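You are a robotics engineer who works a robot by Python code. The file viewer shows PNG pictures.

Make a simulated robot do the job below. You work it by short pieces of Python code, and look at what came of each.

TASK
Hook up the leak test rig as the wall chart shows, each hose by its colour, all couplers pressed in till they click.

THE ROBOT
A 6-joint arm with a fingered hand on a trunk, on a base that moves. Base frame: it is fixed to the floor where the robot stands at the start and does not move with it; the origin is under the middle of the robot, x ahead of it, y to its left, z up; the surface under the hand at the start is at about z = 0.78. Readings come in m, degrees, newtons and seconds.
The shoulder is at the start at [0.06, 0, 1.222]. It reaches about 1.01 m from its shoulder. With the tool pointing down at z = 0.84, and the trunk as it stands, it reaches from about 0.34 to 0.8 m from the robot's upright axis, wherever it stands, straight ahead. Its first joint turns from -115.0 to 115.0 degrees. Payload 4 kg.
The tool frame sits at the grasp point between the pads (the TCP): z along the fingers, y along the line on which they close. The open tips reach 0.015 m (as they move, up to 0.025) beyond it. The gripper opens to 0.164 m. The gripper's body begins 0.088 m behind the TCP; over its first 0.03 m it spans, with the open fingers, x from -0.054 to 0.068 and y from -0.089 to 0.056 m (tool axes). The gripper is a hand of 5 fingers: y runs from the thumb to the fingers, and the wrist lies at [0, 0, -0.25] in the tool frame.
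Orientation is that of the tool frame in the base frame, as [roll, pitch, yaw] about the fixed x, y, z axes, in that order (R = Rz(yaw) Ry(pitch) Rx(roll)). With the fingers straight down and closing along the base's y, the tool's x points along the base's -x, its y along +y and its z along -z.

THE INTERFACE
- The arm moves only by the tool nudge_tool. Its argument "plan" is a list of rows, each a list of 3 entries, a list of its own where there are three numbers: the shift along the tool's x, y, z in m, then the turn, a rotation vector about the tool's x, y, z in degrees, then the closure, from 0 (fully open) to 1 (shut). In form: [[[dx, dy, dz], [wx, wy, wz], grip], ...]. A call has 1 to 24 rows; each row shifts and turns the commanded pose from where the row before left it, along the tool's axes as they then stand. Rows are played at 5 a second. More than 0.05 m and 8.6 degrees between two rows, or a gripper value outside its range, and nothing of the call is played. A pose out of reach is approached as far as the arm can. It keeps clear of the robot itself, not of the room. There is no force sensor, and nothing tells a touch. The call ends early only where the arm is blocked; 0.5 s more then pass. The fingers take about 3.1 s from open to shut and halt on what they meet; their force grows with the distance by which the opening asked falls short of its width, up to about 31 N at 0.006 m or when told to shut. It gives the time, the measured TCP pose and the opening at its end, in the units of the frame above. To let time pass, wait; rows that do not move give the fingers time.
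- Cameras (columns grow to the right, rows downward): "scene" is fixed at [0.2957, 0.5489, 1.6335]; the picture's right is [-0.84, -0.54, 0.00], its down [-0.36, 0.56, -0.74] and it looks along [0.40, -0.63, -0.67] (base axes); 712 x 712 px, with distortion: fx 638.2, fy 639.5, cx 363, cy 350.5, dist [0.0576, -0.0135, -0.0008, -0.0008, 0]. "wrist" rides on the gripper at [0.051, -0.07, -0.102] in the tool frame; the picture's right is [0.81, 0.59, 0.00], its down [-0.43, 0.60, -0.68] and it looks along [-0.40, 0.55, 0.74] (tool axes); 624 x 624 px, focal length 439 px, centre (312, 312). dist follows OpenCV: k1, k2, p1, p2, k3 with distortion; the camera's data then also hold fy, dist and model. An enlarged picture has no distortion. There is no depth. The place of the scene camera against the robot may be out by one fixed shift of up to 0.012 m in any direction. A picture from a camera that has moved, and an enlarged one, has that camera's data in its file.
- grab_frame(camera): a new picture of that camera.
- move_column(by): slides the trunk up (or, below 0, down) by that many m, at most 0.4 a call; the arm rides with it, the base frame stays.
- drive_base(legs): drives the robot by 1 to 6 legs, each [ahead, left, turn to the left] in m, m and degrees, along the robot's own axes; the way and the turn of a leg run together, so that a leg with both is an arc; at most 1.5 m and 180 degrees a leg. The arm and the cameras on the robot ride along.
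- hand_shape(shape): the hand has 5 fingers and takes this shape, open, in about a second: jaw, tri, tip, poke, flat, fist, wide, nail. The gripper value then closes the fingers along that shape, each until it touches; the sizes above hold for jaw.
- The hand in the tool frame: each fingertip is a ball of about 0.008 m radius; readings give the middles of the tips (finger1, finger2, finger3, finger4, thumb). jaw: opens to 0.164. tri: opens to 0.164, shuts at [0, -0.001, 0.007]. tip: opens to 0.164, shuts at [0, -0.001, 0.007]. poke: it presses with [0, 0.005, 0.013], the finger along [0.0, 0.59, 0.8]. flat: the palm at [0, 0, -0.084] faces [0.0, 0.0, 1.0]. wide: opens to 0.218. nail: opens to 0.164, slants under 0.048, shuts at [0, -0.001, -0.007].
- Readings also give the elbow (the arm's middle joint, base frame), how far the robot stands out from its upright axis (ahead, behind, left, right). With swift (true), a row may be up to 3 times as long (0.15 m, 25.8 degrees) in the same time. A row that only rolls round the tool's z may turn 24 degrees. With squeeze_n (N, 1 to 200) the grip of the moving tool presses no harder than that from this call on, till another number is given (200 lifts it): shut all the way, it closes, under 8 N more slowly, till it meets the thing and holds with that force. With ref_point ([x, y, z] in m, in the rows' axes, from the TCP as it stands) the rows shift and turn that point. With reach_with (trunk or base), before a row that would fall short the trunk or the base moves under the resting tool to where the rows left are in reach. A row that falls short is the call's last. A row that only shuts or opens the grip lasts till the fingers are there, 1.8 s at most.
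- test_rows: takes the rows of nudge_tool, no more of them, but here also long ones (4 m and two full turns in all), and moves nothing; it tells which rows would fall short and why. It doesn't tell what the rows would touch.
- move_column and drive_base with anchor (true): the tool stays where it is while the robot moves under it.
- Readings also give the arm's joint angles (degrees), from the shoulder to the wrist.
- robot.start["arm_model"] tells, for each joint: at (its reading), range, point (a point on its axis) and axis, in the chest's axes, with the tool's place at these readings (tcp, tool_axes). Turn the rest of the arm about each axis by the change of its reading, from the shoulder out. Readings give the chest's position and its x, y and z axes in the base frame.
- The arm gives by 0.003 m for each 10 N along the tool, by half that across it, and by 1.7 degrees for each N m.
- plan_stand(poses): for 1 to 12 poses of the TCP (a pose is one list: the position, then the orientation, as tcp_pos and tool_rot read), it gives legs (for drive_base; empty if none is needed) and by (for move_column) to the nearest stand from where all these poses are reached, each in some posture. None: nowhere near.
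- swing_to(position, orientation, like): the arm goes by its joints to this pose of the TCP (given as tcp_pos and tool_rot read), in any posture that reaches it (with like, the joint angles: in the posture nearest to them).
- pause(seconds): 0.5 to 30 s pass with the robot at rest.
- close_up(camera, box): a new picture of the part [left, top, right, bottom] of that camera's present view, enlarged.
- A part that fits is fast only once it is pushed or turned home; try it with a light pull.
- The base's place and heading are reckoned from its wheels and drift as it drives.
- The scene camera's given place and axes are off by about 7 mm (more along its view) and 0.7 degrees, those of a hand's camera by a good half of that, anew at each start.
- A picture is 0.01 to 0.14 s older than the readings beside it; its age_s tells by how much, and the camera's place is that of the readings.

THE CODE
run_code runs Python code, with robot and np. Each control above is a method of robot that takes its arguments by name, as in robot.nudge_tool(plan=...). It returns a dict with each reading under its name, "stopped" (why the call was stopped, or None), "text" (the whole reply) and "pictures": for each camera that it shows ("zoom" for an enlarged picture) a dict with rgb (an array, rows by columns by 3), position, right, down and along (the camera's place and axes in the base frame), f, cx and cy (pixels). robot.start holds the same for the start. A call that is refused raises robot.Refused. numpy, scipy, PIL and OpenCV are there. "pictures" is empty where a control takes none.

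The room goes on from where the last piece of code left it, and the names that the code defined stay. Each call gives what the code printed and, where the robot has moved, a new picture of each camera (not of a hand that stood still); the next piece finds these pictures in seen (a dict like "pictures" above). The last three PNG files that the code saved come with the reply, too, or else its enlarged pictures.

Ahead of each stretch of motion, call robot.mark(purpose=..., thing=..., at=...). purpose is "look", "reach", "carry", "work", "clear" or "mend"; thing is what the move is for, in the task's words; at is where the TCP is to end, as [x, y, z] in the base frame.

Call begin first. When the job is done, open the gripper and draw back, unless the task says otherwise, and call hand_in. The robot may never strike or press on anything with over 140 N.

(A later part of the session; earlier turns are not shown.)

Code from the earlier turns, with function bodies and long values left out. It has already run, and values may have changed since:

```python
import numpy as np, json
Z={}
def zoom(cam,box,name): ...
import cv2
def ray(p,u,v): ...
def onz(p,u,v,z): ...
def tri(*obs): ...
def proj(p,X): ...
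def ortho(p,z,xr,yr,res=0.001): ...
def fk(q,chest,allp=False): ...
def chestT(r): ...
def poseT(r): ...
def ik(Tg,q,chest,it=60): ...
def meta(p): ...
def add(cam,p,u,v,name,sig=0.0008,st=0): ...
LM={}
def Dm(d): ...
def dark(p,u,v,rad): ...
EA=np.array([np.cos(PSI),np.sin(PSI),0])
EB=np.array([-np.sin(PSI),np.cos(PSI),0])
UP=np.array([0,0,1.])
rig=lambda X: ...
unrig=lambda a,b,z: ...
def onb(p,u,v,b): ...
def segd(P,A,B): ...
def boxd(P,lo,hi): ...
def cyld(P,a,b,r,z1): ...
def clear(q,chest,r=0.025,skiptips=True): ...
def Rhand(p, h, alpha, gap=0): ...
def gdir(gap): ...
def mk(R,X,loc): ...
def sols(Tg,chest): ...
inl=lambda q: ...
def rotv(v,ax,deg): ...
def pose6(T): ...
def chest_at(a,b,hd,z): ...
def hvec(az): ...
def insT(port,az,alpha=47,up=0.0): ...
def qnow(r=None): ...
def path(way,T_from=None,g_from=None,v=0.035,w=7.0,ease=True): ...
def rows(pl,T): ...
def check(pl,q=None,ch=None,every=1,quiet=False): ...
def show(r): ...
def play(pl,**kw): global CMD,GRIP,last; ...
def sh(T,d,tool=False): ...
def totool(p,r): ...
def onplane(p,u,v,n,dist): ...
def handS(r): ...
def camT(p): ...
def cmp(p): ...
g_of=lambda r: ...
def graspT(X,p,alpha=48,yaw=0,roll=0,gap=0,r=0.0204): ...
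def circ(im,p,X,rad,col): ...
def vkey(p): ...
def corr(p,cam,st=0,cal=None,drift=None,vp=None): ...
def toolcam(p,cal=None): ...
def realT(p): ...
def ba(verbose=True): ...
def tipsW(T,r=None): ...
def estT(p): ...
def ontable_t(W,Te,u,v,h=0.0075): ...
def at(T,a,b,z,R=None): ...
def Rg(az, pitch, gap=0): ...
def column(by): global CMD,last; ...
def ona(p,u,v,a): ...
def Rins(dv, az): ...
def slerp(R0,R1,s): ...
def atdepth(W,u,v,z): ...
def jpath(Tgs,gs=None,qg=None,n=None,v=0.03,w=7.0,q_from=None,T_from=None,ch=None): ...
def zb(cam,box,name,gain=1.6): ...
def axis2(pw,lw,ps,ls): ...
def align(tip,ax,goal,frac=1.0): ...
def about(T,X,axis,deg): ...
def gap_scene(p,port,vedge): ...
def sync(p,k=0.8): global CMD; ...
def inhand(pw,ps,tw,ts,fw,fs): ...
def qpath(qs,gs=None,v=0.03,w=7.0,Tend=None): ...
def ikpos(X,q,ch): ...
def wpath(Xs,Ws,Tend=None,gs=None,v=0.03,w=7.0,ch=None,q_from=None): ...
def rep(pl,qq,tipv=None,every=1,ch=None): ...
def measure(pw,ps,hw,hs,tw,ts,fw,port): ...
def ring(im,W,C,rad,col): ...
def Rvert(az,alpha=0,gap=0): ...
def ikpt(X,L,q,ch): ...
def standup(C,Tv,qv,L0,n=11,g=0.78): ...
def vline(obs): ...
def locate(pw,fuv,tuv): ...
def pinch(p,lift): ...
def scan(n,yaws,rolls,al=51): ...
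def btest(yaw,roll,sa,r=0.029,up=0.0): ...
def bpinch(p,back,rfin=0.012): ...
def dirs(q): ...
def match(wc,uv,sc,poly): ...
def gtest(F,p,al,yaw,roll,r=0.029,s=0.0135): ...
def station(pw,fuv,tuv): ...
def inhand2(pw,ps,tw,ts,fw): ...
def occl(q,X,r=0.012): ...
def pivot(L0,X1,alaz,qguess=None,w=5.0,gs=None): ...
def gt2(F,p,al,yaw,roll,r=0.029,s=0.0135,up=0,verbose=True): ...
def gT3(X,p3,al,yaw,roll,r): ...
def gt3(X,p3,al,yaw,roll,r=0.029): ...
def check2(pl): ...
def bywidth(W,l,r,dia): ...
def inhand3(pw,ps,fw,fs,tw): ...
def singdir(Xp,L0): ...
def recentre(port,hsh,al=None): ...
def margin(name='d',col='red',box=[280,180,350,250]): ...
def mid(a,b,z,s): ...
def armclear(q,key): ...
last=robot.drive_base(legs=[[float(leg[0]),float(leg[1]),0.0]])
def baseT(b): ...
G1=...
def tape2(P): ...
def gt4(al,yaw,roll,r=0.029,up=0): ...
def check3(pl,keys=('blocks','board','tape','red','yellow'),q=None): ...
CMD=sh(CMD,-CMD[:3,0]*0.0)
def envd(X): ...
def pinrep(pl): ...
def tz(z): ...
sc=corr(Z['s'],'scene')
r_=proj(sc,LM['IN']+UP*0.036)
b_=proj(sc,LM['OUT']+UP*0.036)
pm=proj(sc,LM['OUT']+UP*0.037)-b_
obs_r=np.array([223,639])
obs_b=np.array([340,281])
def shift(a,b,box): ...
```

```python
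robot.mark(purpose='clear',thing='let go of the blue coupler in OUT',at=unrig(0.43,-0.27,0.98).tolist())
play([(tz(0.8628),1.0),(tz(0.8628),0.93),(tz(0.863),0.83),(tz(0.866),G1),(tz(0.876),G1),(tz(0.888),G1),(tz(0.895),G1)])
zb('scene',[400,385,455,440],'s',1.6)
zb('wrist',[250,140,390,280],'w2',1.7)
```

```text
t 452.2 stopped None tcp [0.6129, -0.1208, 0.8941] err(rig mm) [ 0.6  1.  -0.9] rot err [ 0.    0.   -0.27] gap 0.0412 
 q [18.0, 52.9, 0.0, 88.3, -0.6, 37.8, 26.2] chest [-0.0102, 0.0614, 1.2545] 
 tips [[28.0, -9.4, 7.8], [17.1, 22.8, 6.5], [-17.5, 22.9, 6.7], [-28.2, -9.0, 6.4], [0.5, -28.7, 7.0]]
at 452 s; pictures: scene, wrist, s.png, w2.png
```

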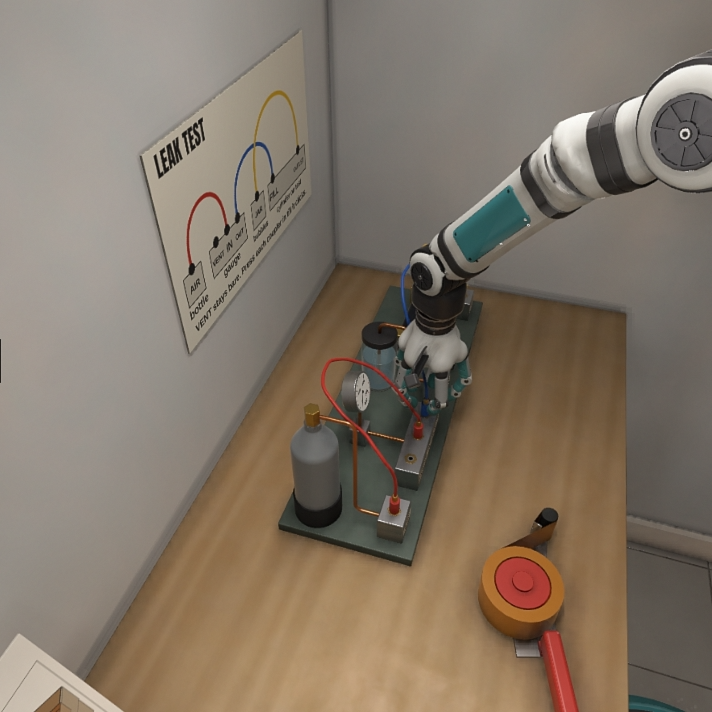

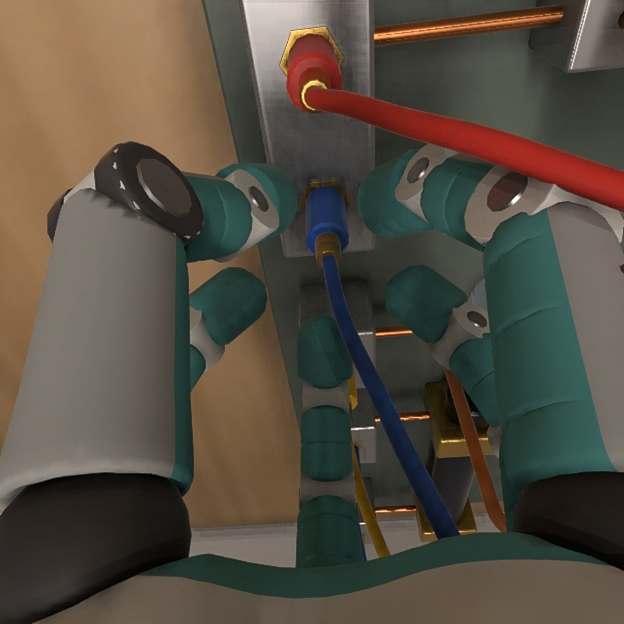

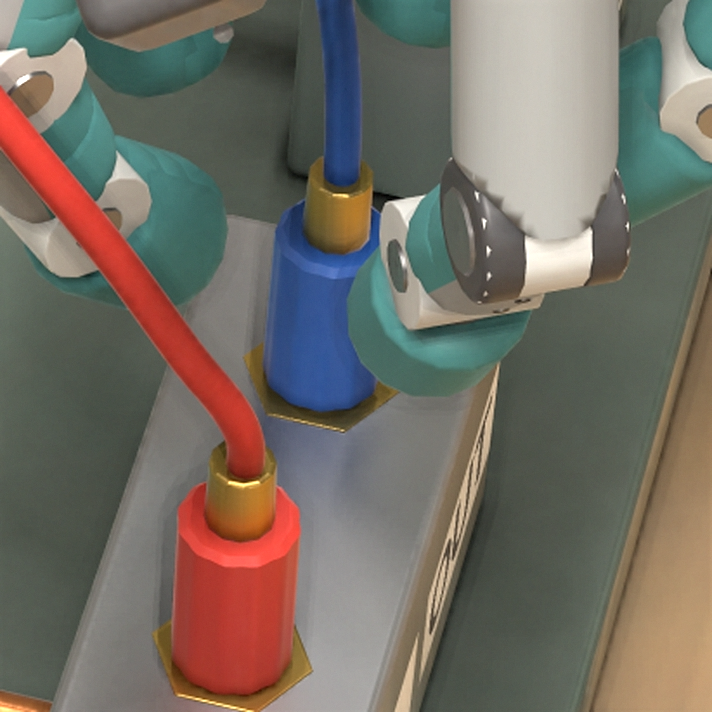

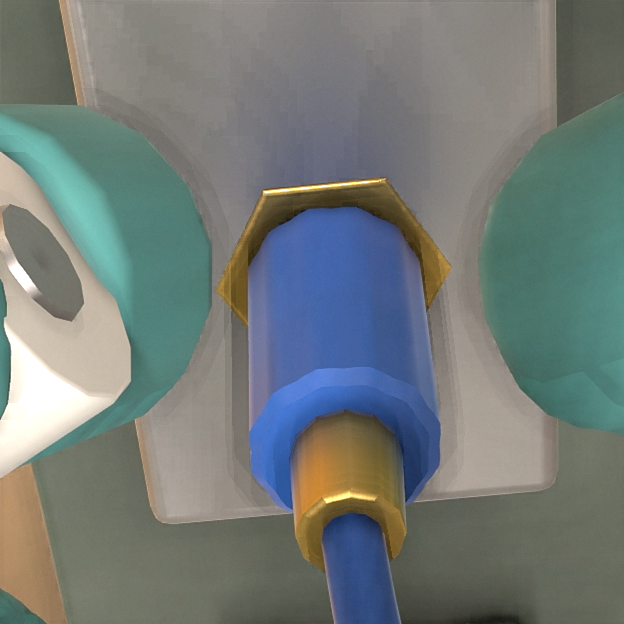

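```python
C0=CMD[:3,3].copy()
def wp(da,db,z,az,al=1):
    T=np.eye(4); T[:3,:3]=Rvert(az,al); T[:3,3]=C0+EA*da+EB*db; T[2,3]=z; return T
pl1=path([(wp(-0.008,0.003,0.902,48),G1),(wp(-0.026,0.008,0.912,31),G1),(wp(-0.065,0.014,0.93,23),G1),(wp(-0.125,0.018,0.97,21),0.45),(wp(-0.19,0.02,1.02,21),0.0)],v=0.016)
check3(pl1,keys=('blocks','INc','yellow','tape'))
```

```text
0 [ 0.553 -0.287  0.897] [18 53 88 -1 38 23]  {'blocks': (0.037, 16), 'INc': (0.021, 16), 'yellow': (0.032, 10), 'tape': (0.197, 18)}
1 [ 0.548 -0.285  0.901] [18 52 90 -1 38 16]  {'blocks': (0.042, 0), 'INc': (0.017, 0), 'yellow': (0.033, 10), 'tape': (0.191, 18)}
2 [ 0.542 -0.283  0.905] [18 51 91  0 37  9]  {'blocks': (0.046, 0), 'INc': (0.016, 0), 'yellow': (0.036, 10), 'tape': (0.186, 18)}
3 [ 0.535 -0.281  0.908] [19 49 93  0 37  2]  {'blocks': (0.049, 0), 'INc': (0.019, 0), 'yellow': (0.04, 10), 'tape': (0.181, 18)}
4 [ 0.527 -0.279  0.913] [19 48 95  0 36 -5]  {'blocks': (0.054, 0), 'INc': (0.026, 0), 'yellow': (0.046, 10), 'tape': (0.176, 18)}
5 [ 0.514 -0.276  0.919] [20 46 98  0 35 -8]  {'blocks': (0.06, 4), 'INc': (0.039, 4), 'yellow': (0.054, 10), 'tape': (0.17, 18)}
6 [ 0.498 -0.274  0.926] [ 20  44 101   0  34 -12]  {'blocks': (0.068, 4), 'INc': (0.047, 4), 'yellow': (0.065, 10), 'tape': (0.163, 17)}
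7 [ 0.484 -0.273  0.933] [ 21  41 104   0  34 -15]  {'blocks': (0.078, 4), 'INc': (0.057, 4), 'yellow': (0.075, 10), 'tape': (0.156, 17)}
8 [ 0.471 -0.272  0.941] [ 22  39 107   0  33 -16]  {'blocks': (0.088, 4), 'INc': (0.067, 4), 'yellow': (0.086, 10), 'tape': (0.15, 17)}
9 [ 0.458 -0.271  0.95 ] [ 23  37 109   0  33 -17]  {'blocks': (0.099, 4), 'INc': (0.078, 4), 'yellow': (0.097, 10), 'tape': (0.144, 16)}
10 [ 0.445 -0.27   0.959] [ 24  35 111   1  33 -19]  {'blocks': (0.111, 4), 'INc': (0.09, 4), 'yellow': (0.106, 9), 'tape': (0.14, 16)}
11 [ 0.433 -0.269  0.968] [ 25  33 113   1  33 -20]  {'blocks': (0.122, 4), 'INc': (0.1, 4), 'yellow': (0.114, 9), 'tape': (0.138, 16)}
12 [ 0.422 -0.269  0.975] [ 25  31 115   1  33 -21]  {'blocks': (0.131, 4), 'INc': (0.109, 4), 'yellow': (0.121, 9), 'tape': (0.139, 16)}
13 [ 0.412 -0.269  0.983] [ 26  29 117   1  33 -22]  {'blocks': (0.14, 4), 'INc': (0.118, 4), 'yellow': (0.129, 9), 'tape': (0.137, 0)}
14 [ 0.402 -0.268  0.99 ] [ 27  27 118   1  34 -22]  {'blocks': (0.149, 4), 'INc': (0.127, 4), 'yellow': (0.136, 9), 'tape': (0.137, 0)}
15 [ 0.393 -0.268  0.997] [ 28  26 119   1  34 -23]  {'blocks': (0.157, 4), 'INc': (0.135, 4), 'yellow': (0.143, 8), 'tape': (0.138, 0)}
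16 [ 0.384 -0.268  1.004] [ 29  24 121   1  34 -24]  {'blocks': (0.165, 4), 'INc': (0.143, 4), 'yellow': (0.148, 8), 'tape': (0.14, 0)}
17 [ 0.376 -0.267  1.011] [ 29  22 122   1  35 -25]  {'blocks': (0.173, 4), 'INc': (0.15, 4), 'yellow': (0.154, 8), 'tape': (0.143, 0)}
18 [ 0.368 -0.267  1.017] [ 30  21 123   1  35 -25]  {'blocks': (0.18, 4), 'INc': (0.157, 4), 'yellow': (0.158, 8), 'tape': (0.147, 0)}
19 [ 0.365 -0.267  1.02 ] [ 30  20 123   1  36 -26]  {'blocks': (0.183, 4), 'INc': (0.16, 4), 'yellow': (0.16, 8), 'tape': (0.148, 0)}
at 452 s; pictures: none, as the robot has not moved
```

```python
play(pl1)
zb('scene',[375,395,445,525],'f1',1.4)
zb('scene',[415,275,485,395],'f2',1.4)
zb('scene',[280,220,520,560],'f3',1.3)
```

```text
t 457.0 stopped None tcp [0.425, -0.1542, 1.0196] err(rig mm) [ 0.8  1.1 -0.4] rot err [-0.1   0.1  -0.07] gap 0.1106 
 q [30.4, 20.3, 0.0, 123.3, 1.1, 35.3, -26.3] chest [-0.0116, 0.0609, 1.254] 
 tips [[60.0, -19.2, 6.6], [36.8, 51.0, 7.4], [-37.1, 50.9, 6.8], [-59.6, -19.5, 7.1], [-0.6, -63.4, 6.5]]
at 458 s; pictures: scene, wrist, f1.png, f2.png, f3.png
```

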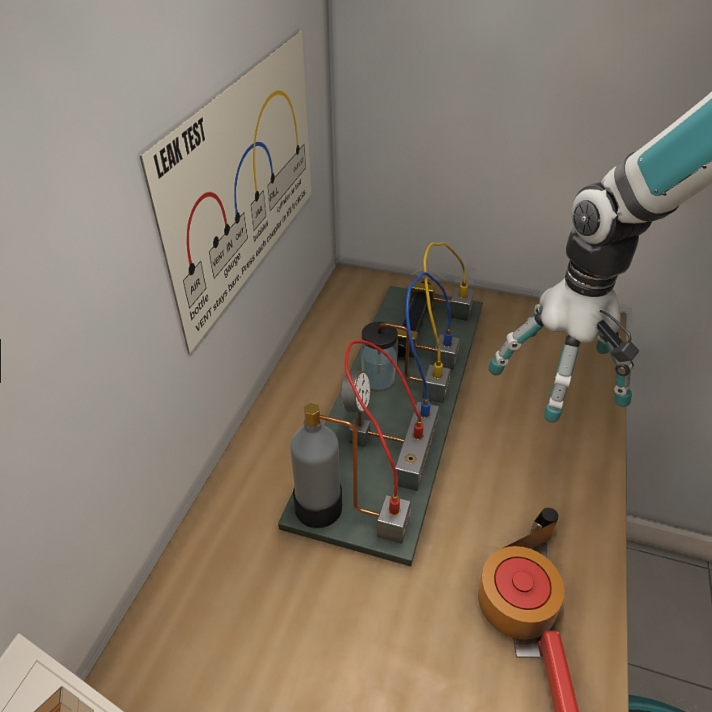

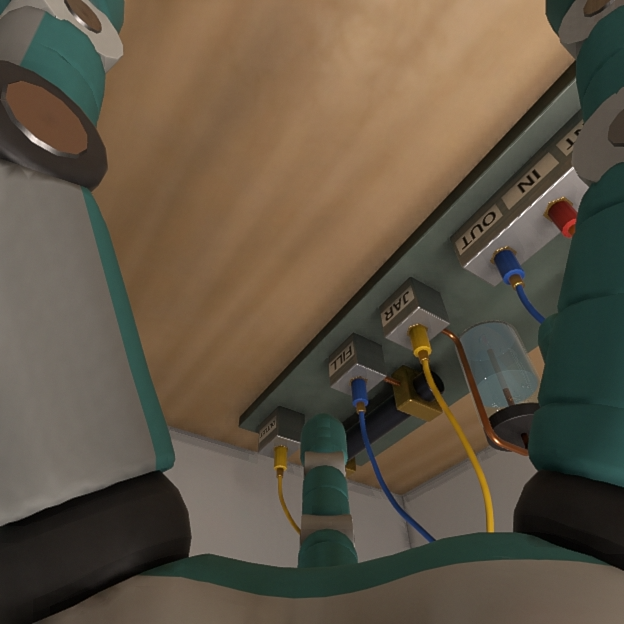

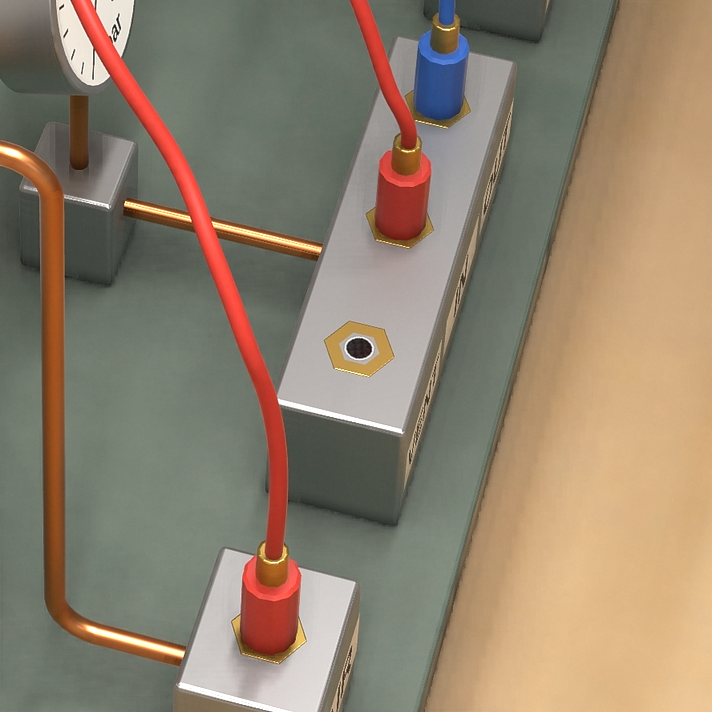

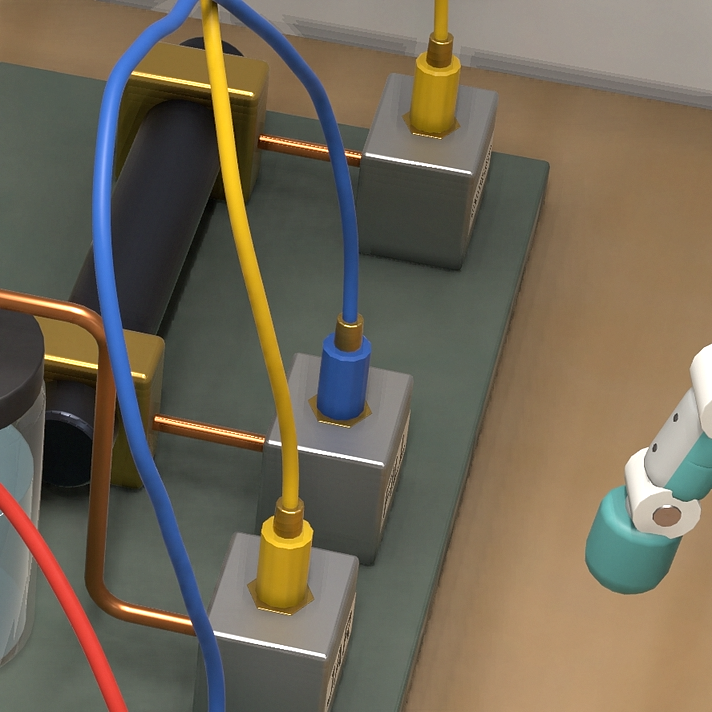

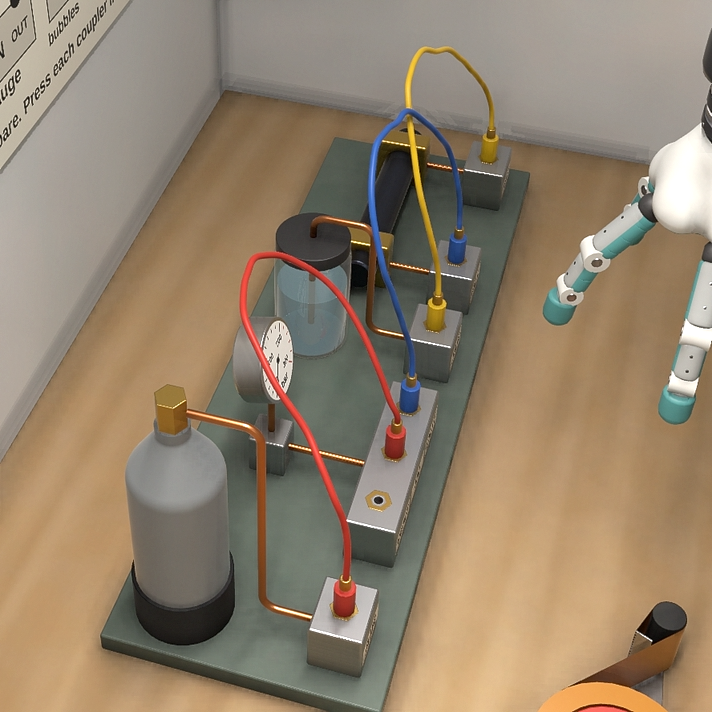

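```python
from PIL import Image
tiles=[]
for nm in ['AIR','IN','OUT','JAR','FILL','OUTLET']:
    u,v=proj(corr(seen['scene'],'scene'),LM[nm]+UP*0.012)
    p_=zoom('scene',[int(u-22),int(v-22),int(u+22),int(v+22)],'t'); im=np.clip(p_['rgb'].astype(float)*1.4,0,255).astype(np.uint8)
    im=cv2.resize(im,(356,356),interpolation=cv2.INTER_AREA); cv2.putText(im,nm,(8,28),cv2.FONT_HERSHEY_SIMPLEX,0.9,(255,255,255),2); tiles.append(im)
zb('wrist',[250,180,600,500],'wz',1.7)
a=robot.start['pictures']['scene']['rgb']; b=robot.grab_frame(camera='scene')['pictures']['scene']['rgb']
Image.fromarray(np.hstack([a,b])).save('cmp.png')
Image.fromarray(np.vstack([np.hstack(tiles[:3]),np.hstack(tiles[3:])])).save('seats.png')
```

```text
at 458 s; pictures: wz.png, cmp.png, seats.png
```

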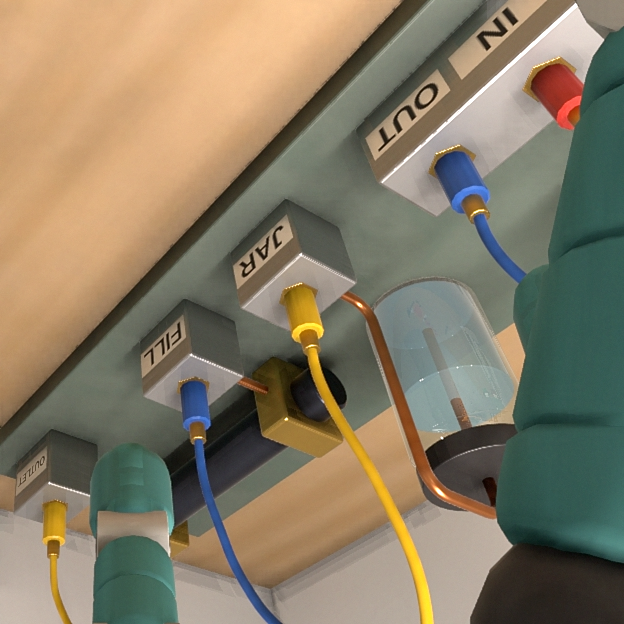

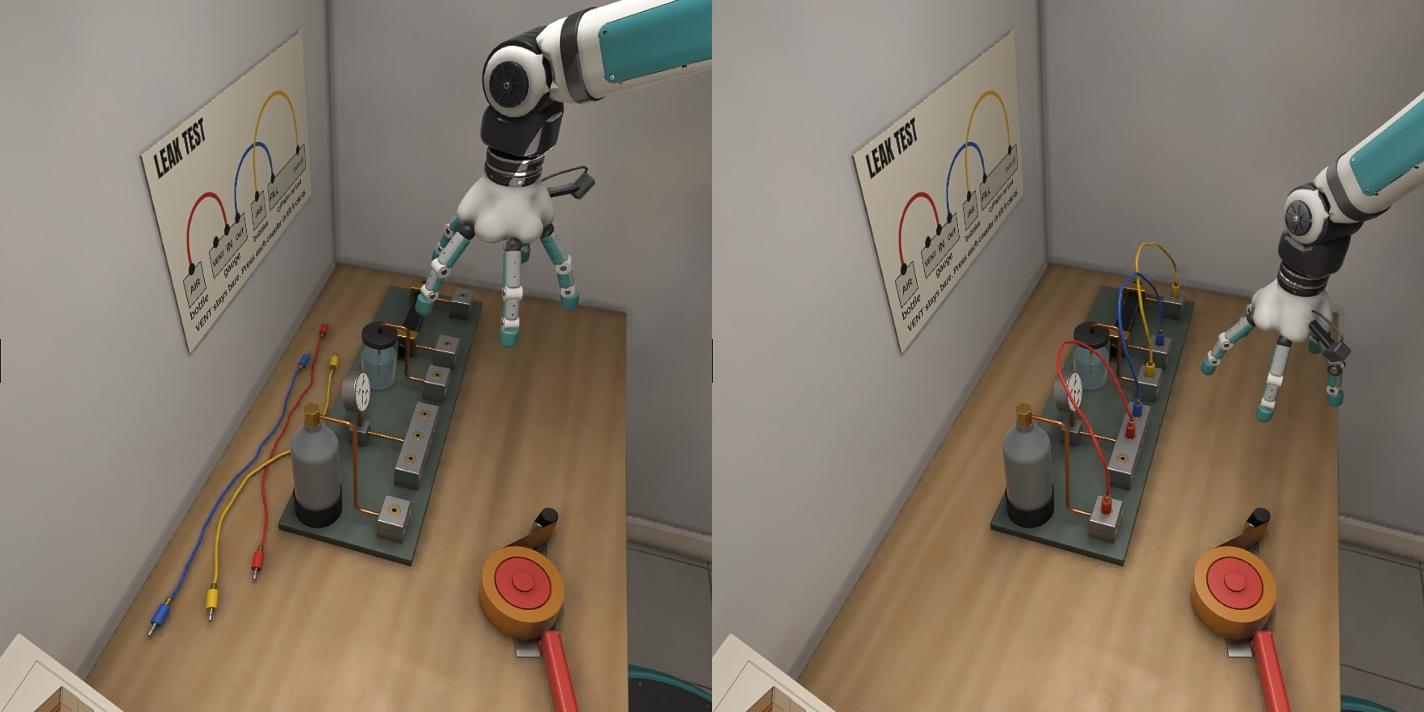

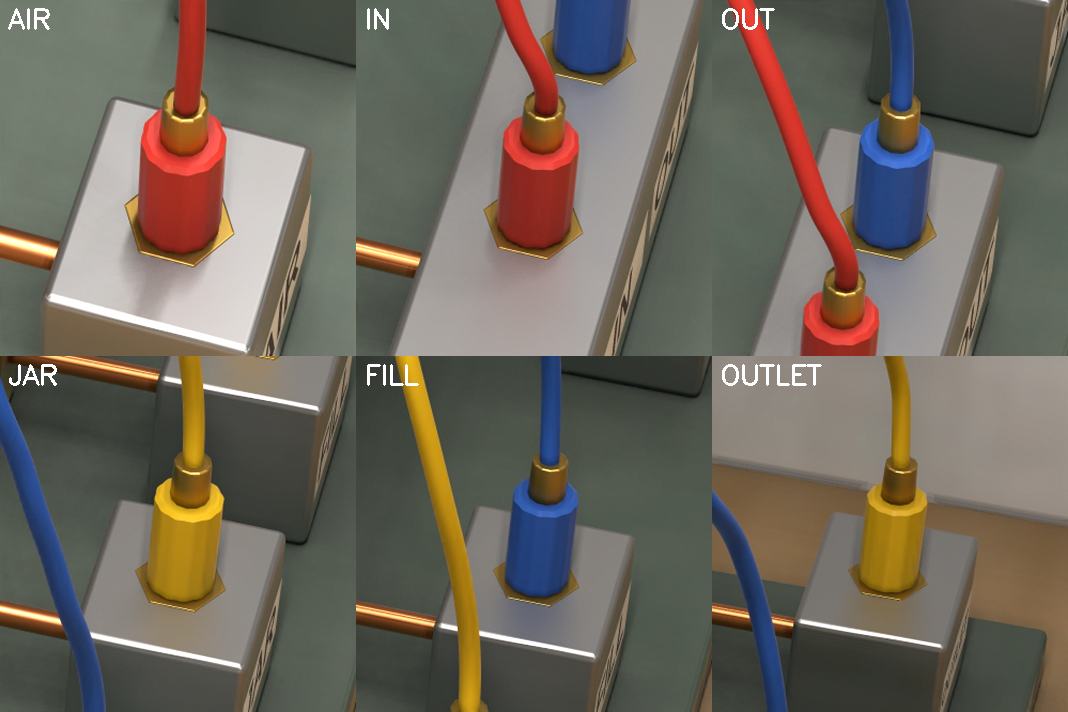

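Request:
hand_in()

```text
Handed in.
```

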